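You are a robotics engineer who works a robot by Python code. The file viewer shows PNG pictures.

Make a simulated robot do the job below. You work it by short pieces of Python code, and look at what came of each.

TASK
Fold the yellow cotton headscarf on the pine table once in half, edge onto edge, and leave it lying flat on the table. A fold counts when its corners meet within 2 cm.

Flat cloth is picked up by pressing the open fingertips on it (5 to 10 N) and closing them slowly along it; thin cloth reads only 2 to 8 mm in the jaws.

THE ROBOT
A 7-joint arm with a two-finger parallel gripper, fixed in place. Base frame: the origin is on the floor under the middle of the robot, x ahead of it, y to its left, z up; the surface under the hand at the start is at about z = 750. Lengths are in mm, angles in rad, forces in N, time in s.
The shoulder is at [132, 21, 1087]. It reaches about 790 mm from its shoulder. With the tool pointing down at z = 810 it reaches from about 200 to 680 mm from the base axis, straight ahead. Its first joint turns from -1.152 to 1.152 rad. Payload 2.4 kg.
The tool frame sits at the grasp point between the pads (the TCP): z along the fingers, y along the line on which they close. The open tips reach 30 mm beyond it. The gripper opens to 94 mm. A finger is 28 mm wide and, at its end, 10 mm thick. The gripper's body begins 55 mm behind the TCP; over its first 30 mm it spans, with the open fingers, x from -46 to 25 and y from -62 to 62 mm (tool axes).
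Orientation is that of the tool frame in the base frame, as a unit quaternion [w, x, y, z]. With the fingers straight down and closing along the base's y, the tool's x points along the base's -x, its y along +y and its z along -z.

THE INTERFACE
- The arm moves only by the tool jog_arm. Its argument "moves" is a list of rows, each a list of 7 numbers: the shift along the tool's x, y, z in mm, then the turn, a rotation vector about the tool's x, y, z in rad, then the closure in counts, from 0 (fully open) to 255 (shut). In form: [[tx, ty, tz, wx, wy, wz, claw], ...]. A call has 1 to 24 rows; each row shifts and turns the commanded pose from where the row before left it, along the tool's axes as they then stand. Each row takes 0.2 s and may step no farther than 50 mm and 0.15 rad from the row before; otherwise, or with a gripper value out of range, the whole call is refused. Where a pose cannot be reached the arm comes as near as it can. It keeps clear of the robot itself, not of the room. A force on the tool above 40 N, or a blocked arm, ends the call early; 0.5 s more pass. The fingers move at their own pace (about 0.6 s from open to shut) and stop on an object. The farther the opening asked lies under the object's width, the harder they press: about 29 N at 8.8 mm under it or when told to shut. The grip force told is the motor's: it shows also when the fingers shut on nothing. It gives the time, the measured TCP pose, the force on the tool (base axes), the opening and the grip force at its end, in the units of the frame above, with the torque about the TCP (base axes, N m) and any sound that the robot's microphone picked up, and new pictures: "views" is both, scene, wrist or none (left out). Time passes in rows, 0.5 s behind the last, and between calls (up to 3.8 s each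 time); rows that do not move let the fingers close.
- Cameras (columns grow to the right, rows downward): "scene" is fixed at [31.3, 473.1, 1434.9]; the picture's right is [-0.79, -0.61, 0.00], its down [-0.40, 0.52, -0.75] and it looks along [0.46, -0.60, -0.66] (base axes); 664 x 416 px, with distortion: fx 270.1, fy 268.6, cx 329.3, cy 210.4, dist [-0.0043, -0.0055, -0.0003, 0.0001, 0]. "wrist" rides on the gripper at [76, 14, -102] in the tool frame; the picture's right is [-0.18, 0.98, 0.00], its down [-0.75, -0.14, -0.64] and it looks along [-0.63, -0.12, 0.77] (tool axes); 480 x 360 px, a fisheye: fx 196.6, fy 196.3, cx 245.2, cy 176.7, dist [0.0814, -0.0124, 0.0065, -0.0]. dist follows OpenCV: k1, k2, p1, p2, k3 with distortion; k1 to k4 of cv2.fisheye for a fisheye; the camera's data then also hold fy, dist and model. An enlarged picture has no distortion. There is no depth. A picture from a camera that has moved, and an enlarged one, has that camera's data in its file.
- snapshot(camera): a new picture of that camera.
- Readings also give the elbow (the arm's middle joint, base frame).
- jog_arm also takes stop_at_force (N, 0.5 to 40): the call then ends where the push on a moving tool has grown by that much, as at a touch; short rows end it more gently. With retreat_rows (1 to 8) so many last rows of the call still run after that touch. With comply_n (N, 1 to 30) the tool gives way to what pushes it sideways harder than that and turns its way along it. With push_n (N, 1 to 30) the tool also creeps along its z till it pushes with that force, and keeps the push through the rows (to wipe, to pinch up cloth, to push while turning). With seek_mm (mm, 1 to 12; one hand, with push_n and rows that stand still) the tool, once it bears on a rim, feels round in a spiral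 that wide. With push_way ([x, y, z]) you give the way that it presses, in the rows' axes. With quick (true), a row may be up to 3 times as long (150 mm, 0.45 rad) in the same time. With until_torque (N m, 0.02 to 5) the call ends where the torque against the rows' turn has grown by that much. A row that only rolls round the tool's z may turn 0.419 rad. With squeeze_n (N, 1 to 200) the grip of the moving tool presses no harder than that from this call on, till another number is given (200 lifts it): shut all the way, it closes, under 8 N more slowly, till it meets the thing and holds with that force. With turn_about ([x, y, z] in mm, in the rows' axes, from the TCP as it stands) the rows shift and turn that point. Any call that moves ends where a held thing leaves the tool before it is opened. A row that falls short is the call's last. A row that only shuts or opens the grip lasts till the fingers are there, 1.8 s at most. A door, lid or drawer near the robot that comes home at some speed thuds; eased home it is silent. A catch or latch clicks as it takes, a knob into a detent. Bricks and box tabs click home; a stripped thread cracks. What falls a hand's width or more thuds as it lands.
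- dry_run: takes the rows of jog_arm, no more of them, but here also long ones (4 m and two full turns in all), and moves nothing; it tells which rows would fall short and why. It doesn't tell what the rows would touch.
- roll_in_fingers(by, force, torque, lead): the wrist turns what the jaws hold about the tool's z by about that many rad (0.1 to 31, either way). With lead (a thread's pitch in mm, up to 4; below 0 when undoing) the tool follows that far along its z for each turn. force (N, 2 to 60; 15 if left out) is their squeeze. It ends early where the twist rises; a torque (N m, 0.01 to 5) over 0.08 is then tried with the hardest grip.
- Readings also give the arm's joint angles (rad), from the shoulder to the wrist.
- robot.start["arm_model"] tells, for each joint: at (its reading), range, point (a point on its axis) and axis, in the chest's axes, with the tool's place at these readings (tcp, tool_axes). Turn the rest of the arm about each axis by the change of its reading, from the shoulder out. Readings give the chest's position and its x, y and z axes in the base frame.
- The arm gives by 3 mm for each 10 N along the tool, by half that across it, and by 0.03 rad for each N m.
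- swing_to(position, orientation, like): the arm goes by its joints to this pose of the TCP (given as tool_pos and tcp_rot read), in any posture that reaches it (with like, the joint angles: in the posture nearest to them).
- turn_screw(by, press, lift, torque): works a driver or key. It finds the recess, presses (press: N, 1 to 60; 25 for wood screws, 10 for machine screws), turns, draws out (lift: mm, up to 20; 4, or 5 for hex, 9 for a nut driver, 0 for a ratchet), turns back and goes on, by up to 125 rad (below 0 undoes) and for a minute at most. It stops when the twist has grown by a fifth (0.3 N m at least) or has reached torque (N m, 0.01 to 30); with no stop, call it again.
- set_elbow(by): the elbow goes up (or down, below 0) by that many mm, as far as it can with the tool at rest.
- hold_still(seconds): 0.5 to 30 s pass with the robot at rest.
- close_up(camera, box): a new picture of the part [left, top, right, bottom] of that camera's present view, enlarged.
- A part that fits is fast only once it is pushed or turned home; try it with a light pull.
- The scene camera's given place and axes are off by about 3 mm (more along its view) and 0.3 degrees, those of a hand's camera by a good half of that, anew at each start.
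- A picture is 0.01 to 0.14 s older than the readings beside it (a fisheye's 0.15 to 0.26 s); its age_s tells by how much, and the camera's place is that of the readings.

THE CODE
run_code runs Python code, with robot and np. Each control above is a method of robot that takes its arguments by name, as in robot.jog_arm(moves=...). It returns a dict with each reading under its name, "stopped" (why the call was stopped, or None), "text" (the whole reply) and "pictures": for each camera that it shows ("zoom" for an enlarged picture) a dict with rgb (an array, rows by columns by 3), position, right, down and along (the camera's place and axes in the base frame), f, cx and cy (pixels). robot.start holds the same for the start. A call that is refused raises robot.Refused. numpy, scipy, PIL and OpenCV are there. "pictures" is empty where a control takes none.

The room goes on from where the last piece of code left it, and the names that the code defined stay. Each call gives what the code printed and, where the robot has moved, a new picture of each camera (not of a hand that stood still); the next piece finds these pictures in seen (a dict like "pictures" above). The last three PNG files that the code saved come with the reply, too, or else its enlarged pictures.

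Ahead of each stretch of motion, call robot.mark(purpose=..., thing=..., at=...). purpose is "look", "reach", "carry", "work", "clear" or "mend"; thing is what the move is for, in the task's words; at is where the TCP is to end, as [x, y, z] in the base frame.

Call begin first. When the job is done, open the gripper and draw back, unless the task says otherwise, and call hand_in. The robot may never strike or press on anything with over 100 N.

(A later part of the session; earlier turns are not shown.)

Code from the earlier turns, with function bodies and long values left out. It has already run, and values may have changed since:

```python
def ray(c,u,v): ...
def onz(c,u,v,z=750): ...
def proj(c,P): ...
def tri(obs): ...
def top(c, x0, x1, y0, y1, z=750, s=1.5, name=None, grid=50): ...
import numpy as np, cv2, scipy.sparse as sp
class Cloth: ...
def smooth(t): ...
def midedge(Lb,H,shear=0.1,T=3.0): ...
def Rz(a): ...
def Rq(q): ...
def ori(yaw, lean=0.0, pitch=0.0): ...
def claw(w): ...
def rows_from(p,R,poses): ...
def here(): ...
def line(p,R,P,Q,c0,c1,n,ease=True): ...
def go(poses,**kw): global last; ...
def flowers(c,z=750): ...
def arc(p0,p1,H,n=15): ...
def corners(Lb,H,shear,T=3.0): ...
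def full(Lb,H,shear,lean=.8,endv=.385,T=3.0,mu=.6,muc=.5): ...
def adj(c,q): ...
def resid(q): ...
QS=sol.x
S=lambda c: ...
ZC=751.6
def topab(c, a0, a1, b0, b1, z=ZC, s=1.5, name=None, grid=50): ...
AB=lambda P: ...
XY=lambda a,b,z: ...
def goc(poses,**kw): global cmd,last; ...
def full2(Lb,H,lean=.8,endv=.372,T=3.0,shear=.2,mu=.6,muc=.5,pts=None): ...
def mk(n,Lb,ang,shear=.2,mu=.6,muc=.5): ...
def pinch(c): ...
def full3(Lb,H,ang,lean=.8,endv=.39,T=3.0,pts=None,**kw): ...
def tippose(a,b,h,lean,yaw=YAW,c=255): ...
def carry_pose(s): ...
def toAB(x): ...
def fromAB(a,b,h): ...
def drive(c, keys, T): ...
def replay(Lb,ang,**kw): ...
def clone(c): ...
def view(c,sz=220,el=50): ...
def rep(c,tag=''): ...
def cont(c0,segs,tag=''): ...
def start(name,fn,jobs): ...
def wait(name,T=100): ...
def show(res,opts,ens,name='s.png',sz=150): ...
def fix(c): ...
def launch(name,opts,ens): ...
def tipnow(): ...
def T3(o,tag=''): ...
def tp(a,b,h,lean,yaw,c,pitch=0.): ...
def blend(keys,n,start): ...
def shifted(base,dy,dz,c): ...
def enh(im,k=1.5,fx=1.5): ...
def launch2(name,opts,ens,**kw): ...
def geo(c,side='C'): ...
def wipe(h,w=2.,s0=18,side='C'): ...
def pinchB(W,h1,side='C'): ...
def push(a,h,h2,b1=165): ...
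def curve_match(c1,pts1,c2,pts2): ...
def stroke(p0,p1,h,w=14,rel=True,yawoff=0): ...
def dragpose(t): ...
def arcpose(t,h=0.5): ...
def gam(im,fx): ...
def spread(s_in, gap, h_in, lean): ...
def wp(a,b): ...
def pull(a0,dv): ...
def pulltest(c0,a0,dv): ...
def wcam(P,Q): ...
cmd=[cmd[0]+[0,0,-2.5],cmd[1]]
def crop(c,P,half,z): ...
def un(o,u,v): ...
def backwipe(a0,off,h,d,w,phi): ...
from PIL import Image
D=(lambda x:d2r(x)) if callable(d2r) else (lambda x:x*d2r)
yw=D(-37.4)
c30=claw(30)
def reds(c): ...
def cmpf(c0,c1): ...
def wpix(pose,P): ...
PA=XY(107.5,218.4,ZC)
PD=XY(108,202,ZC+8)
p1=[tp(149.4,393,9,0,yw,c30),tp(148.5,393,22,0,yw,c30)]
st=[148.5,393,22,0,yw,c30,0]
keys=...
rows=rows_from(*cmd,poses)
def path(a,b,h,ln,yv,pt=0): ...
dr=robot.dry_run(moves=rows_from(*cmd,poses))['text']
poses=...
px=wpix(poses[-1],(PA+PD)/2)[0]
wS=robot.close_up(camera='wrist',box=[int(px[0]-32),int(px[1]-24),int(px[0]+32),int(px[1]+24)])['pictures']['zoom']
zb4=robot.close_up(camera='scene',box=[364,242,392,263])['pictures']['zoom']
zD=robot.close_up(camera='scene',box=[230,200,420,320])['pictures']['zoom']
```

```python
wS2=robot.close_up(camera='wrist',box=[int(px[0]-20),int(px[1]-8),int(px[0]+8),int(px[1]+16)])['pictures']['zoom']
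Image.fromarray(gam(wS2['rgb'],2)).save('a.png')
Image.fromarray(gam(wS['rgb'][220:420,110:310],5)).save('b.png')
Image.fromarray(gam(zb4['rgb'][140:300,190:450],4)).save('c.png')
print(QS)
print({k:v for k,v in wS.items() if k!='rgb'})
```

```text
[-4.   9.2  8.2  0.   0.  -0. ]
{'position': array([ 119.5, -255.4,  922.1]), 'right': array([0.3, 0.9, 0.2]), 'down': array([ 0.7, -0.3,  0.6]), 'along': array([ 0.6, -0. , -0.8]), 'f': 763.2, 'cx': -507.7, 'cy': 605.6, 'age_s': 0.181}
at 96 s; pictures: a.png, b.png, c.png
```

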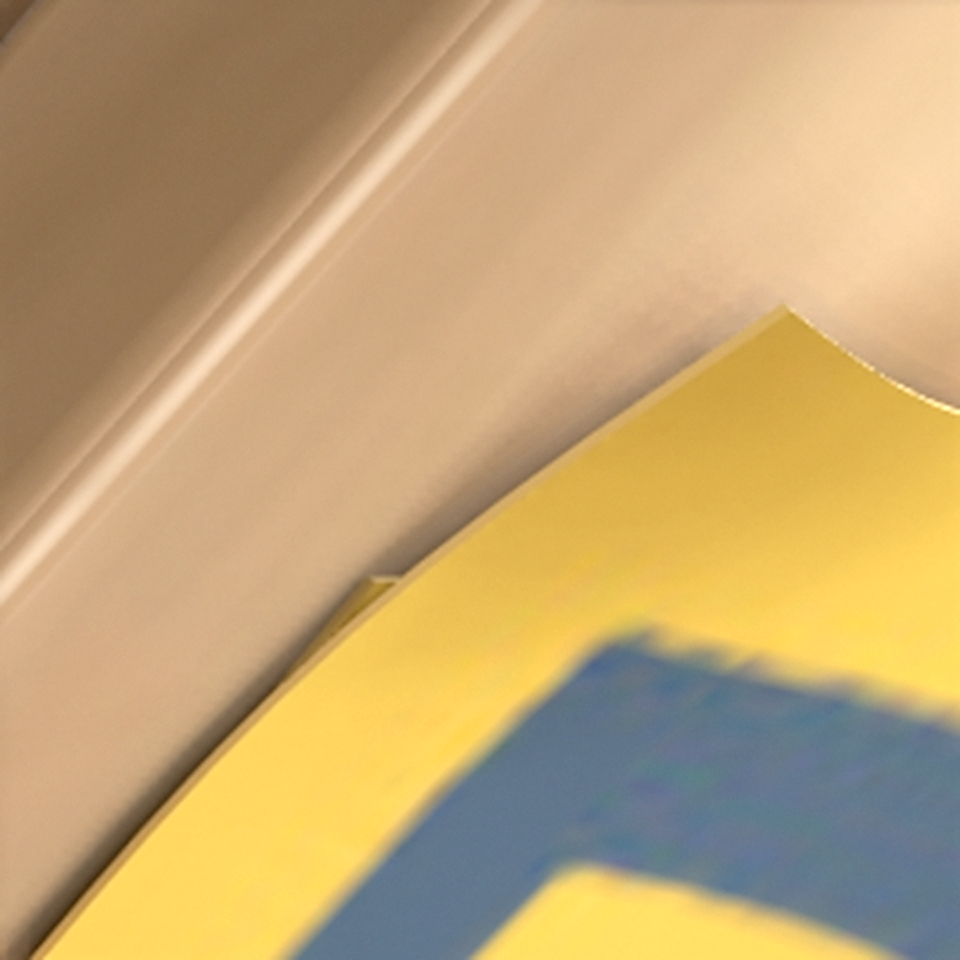

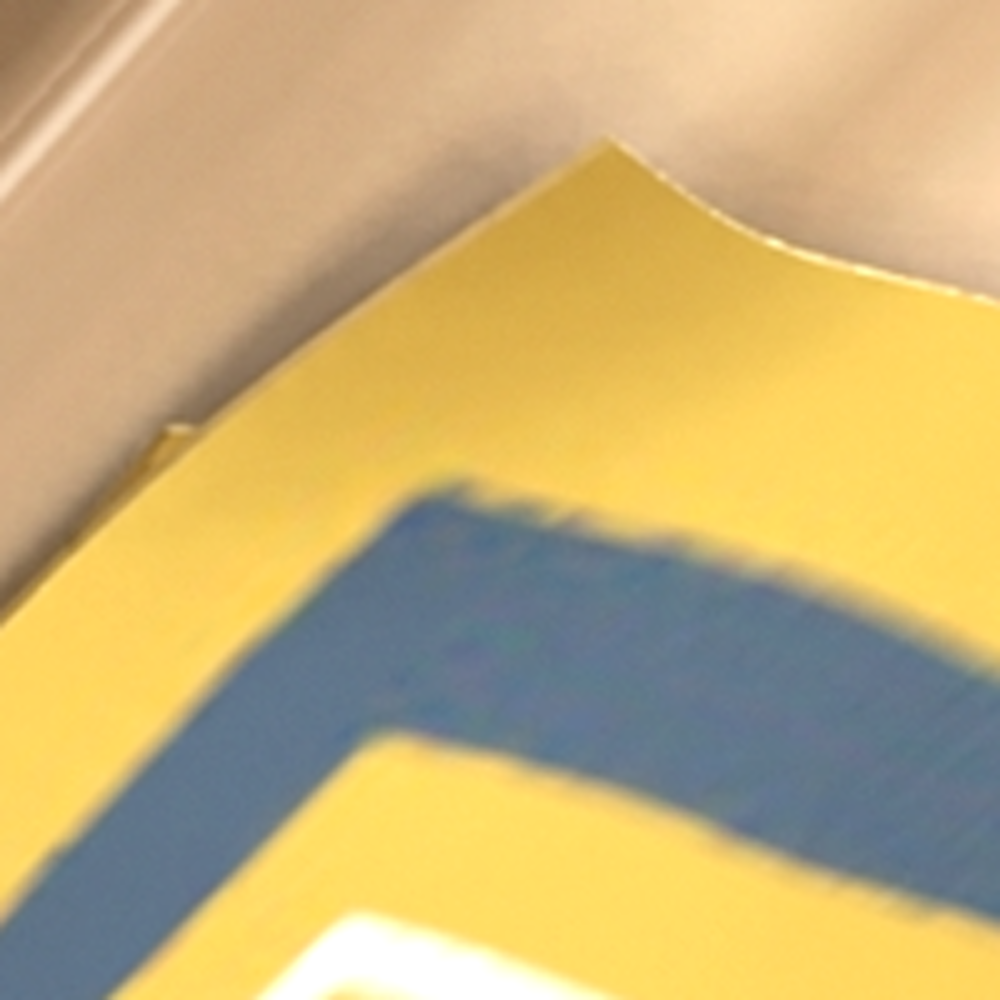

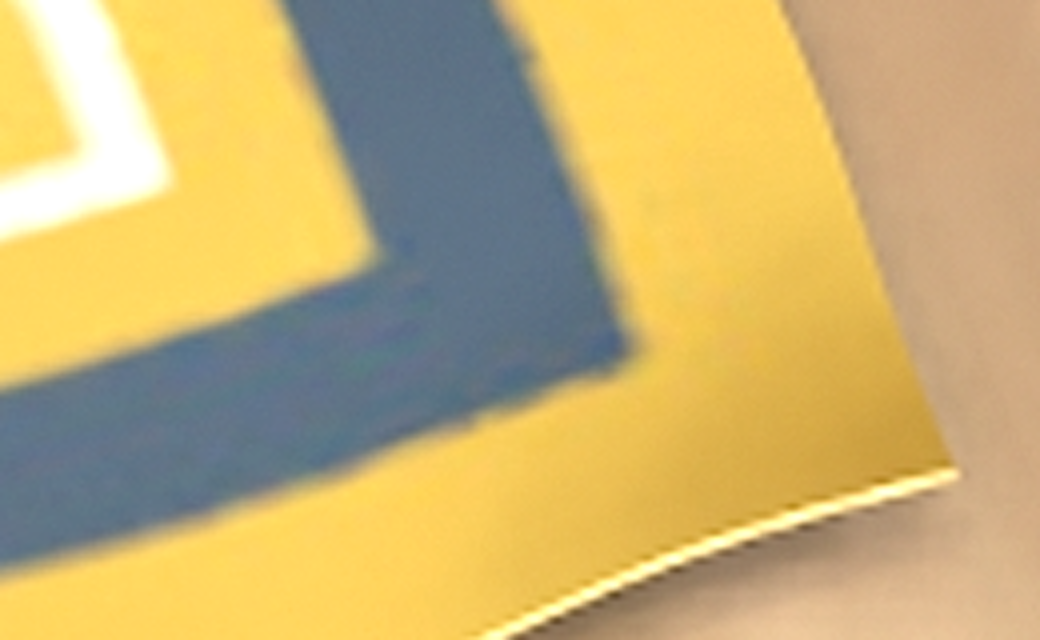

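```python
pts={'D':((231.6,247.2),(429.1,257.6)),'bo':((197.6,316.0),(349.6,228.4)),'bi':((186.6,366),(285.9,204.1)),'wo':((179.6,401.2),(233.4,186.4))}
PP={k:T3([(wS,*a_),(S(zb4),*b_)],k) for k,(a_,b_) in pts.items()}
for h in (-1,0,1,2,3): print('A',h,np.round(AB(onz(wS,142.8,304.8,z=ZC+h)),1))
for h in (2,4,6,8,10): print('D',h,np.round(AB(onz(wS,231.6,247.2,z=ZC+h)),1),np.round(AB(onz(S(zb4),429.1,257.6,z=ZC+h)),1))
print('D-bo',np.linalg.norm(PP['D']-PP['bo']),'bo-bi',np.linalg.norm(PP['bi']-PP['bo']),'bi-wo',np.linalg.norm(PP['bi']-PP['wo']))
wS3=robot.close_up(camera='wrist',box=[370,95,450,160])['pictures']['zoom']
Image.fromarray(gam(wS3['rgb'],2)).save('a.png')
wS4=robot.close_up(camera='wrist',box=[380,130,470,230])['pictures']['zoom']
Image.fromarray(gam(wS4['rgb'],2)).save('b.png')
```

```text
D [107.8 204.2] 6.5 [0.7 0.7]
bo [121.3 216.8] 3.2 [0.6 0.6]
bi [133.1 225.7] 2.8 [0.8 0.8]
wo [142.9 232.6] 2.3 [0.7 0.7]
A -1 [108.9 221.8]
A 0 [107.7 222.1]
A 1 [106.5 222.3]
A 2 [105.3 222.6]
A 3 [104.1 222.8]
D 2 [114.1 202.9] [105.9 206.9]
D 4 [111.6 203.6] [106.6 205.4]
D 6 [109.1 204.4] [107.4 203.8]
D 8 [106.6 205.1] [108.1 202.3]
D 10 [104.1 205.9] [108.9 200.8]
D-bo 18.746801190927872 bo-bi 14.80412557216236 bi-wo 11.984904822297317
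at 96 s; pictures: a.png, b.png
```

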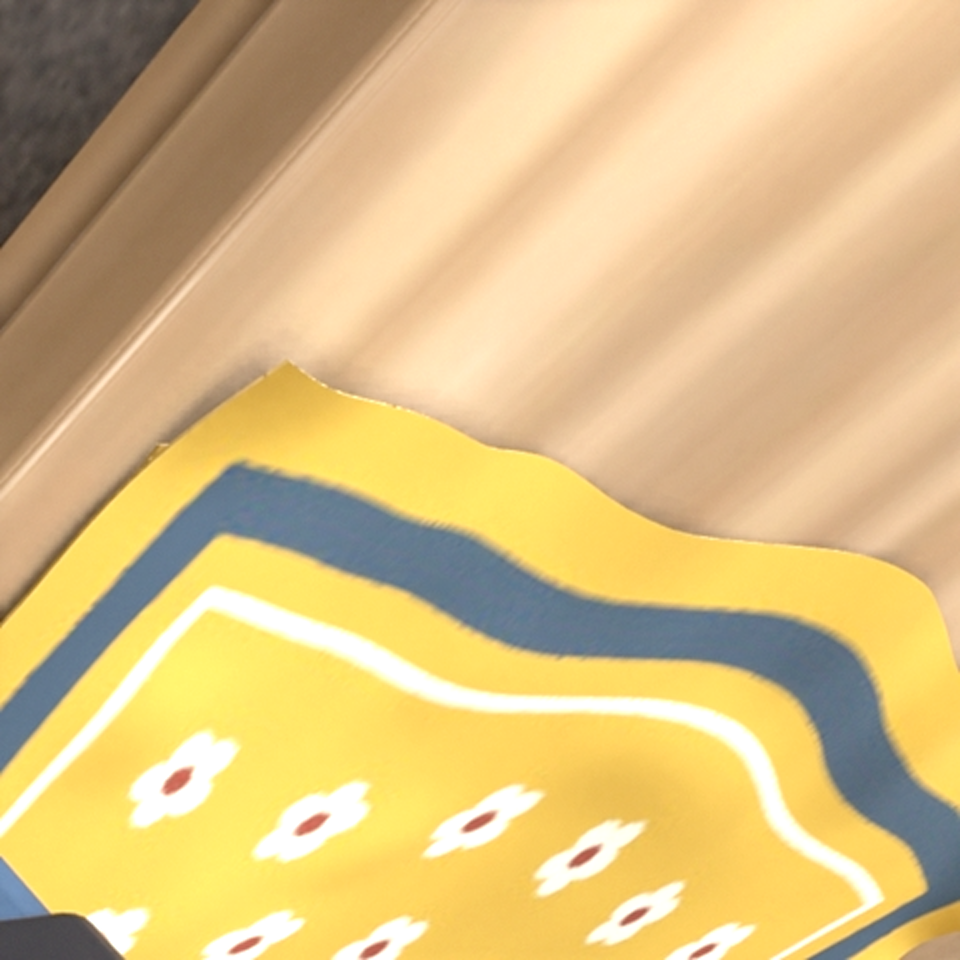

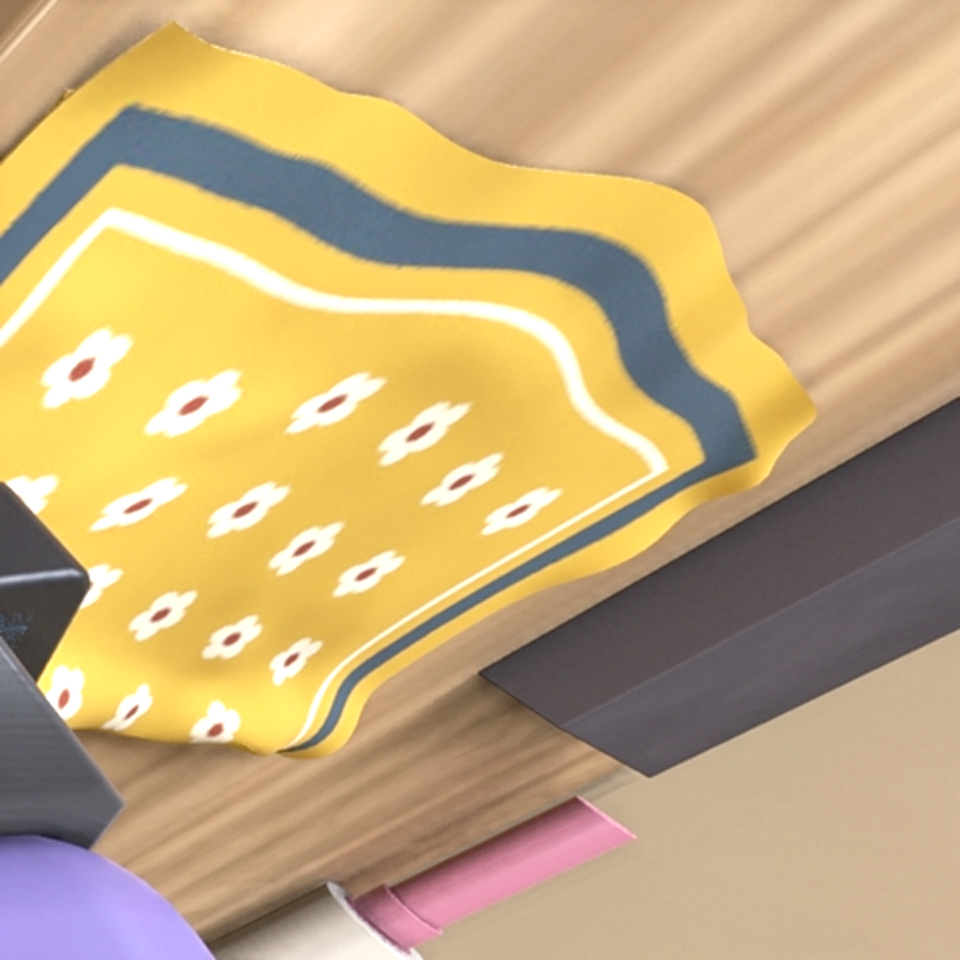

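```python
def redpx(c,lo=8,hi=1500):
    im=c['rgb'].astype(float); R,G,B=im[...,0],im[...,1],im[...,2]
    m=((R>1.6*G)&(R>60)).astype(np.uint8)
    n,l,s,cen=cv2.connectedComponentsWithStats(m)
    return [cen[i] for i in range(1,n) if lo<s[i,4]<hi]
ps_=redpx(zD); pw_=redpx(wS4,5,600)
for u in pw_:
    best=None
    for v in ps_:
        P,e=tri([(wS4,*u),(S(zD),*v)])
        if -6<P[2]-ZC<24 and (best is None or e[0]<best[1]): best=(P,e[0])
    if best and best[1]<3: print(np.round(AB(best[0])),round(best[0][2]-ZC,1),round(best[1],1))
zl2=robot.close_up(camera='scene',box=[248,260,288,290])['pictures']['zoom']
Image.fromarray(gam(zl2['rgb'][230:370,150:330],5)).save('a.png')
wL=robot.close_up(camera='wrist',box=[445,150,475,185])['pictures']['zoom']
Image.fromarray(gam(wL['rgb'],2)).save('b.png')
zF=robot.close_up(camera='scene',box=[250,205,395,295])['pictures']['zoom']
Image.fromarray(gam(zF['rgb'],1.6)).save('c.png')
```

```text
[185. 263.] 2.2 0.5
[235. 256.] 2.3 0.4
[282. 236.] 2.9 0.1
[331. 228.] 3.5 0.1
[380. 230.] 3.4 0.1
[216. 284.] 23.8 0.1
[305. 272.] 3.0 0.2
[428. 226.] 3.5 0.2
[353. 272.] 3.6 0.1
[400. 269.] 3.8 0.1
[331. 314.] 3.5 0.3
[381. 311.] 4.4 0.2
[431. 309.] 4.0 0.1
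[317. 355.] 13.0 0.4
[369. 352.] 10.6 0.1
[417. 344.] 14.8 0.2
at 96 s; pictures: a.png, b.png, c.png
```

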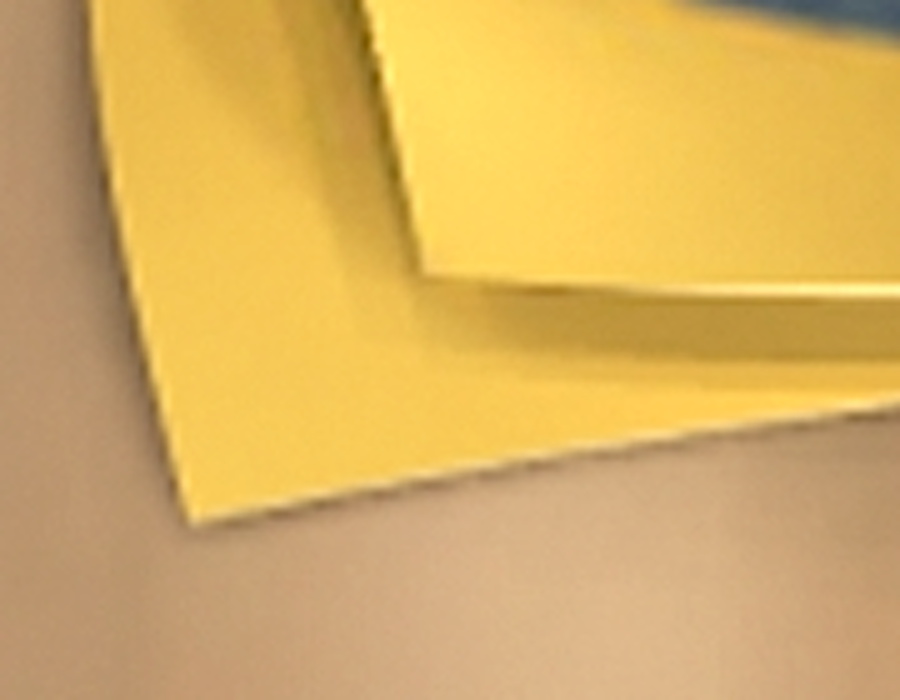

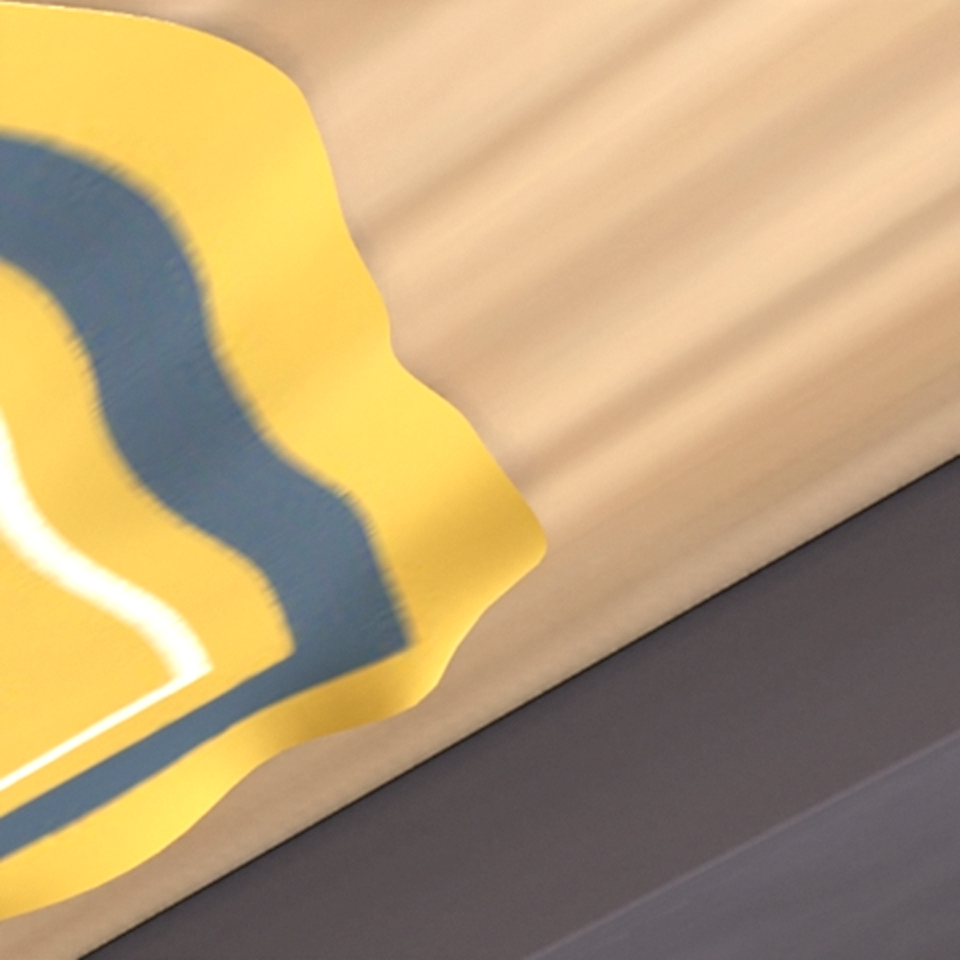

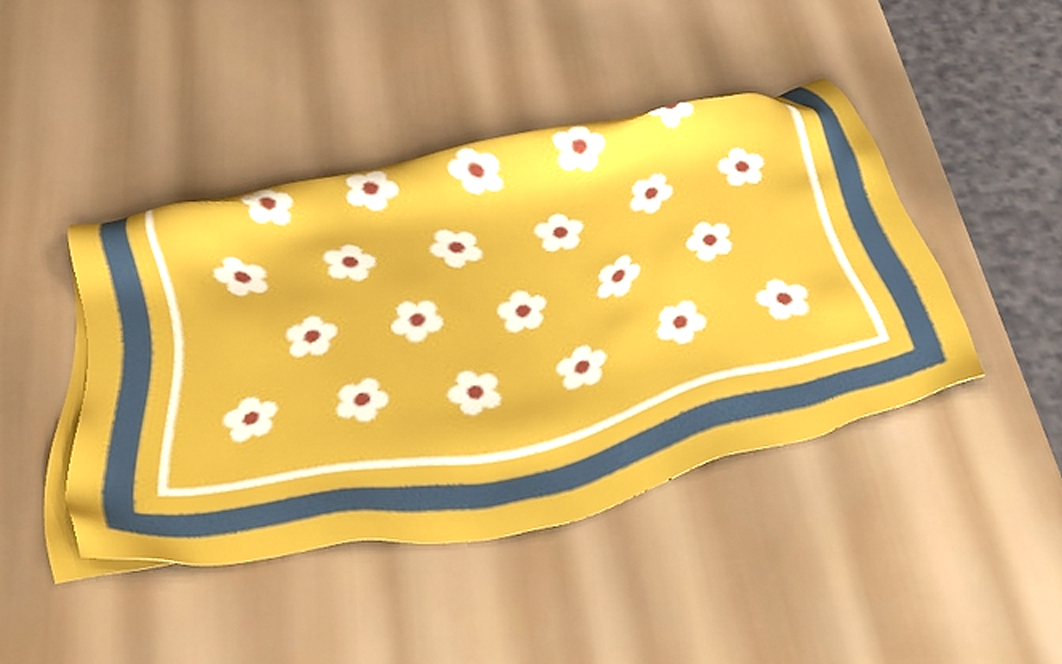

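```python
for u in pw_:
    o=[]
    for v in ps_:
        P,e=tri([(wS4,*u),(S(zD),*v)])
        if -6<P[2]-ZC<26 and e[0]<2.5: o.append((np.round(AB(P)).tolist(),round(P[2]-ZC,1),round(e[0],1)))
    if len(o)>1: print(o)
Bp=onz(S(zl2),150+193/5-.4,230+524/5-.4,z=ZC)
for h in (2,4,6,9):
    Cp=onz(S(zl2),150+425/5-.4,230+274/5-.4,z=ZC+h); print(h,np.round(AB(Bp),1),np.round(AB(Cp),1),round(np.linalg.norm(Bp-Cp),1))
s0=robot.start['pictures']['scene']['rgb']; s9=robot.snapshot(camera='scene')['pictures']['scene']['rgb']
Image.fromarray(np.vstack([s0,s9])).save('a.png')
```

```text
[([238.0, 239.0], np.float64(22.3), 0.3), ([282.0, 236.0], np.float64(2.9), 0.1)]
[([216.0, 284.0], np.float64(23.8), 0.1), ([258.0, 286.0], np.float64(3.7), 0.4)]
[([261.0, 271.0], np.float64(21.1), 0.4), ([305.0, 272.0], np.float64(3.0), 0.2)]
[([317.0, 355.0], np.float64(13.0), 0.4), ([369.0, 367.0], np.float64(-5.8), 0.7)]
[([369.0, 352.0], np.float64(10.6), 0.1), ([419.0, 362.0], np.float64(-5.5), 1.4)]
2 [507.5 156.1] [497.8 166.1] 14.0
4 [507.5 156.1] [497.4 164.6] 13.8
6 [507.5 156.1] [497.  163.2] 14.0
9 [507.5 156.1] [496.4 161.1] 15.1
at 96 s; pictures: a.png
```

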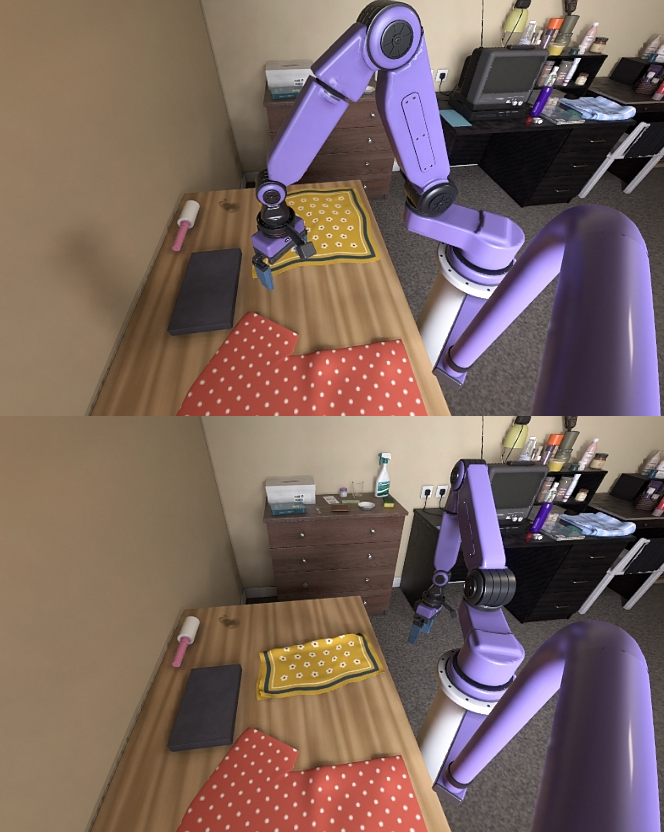

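Request:
hand_in()

```text
Handed in.
```

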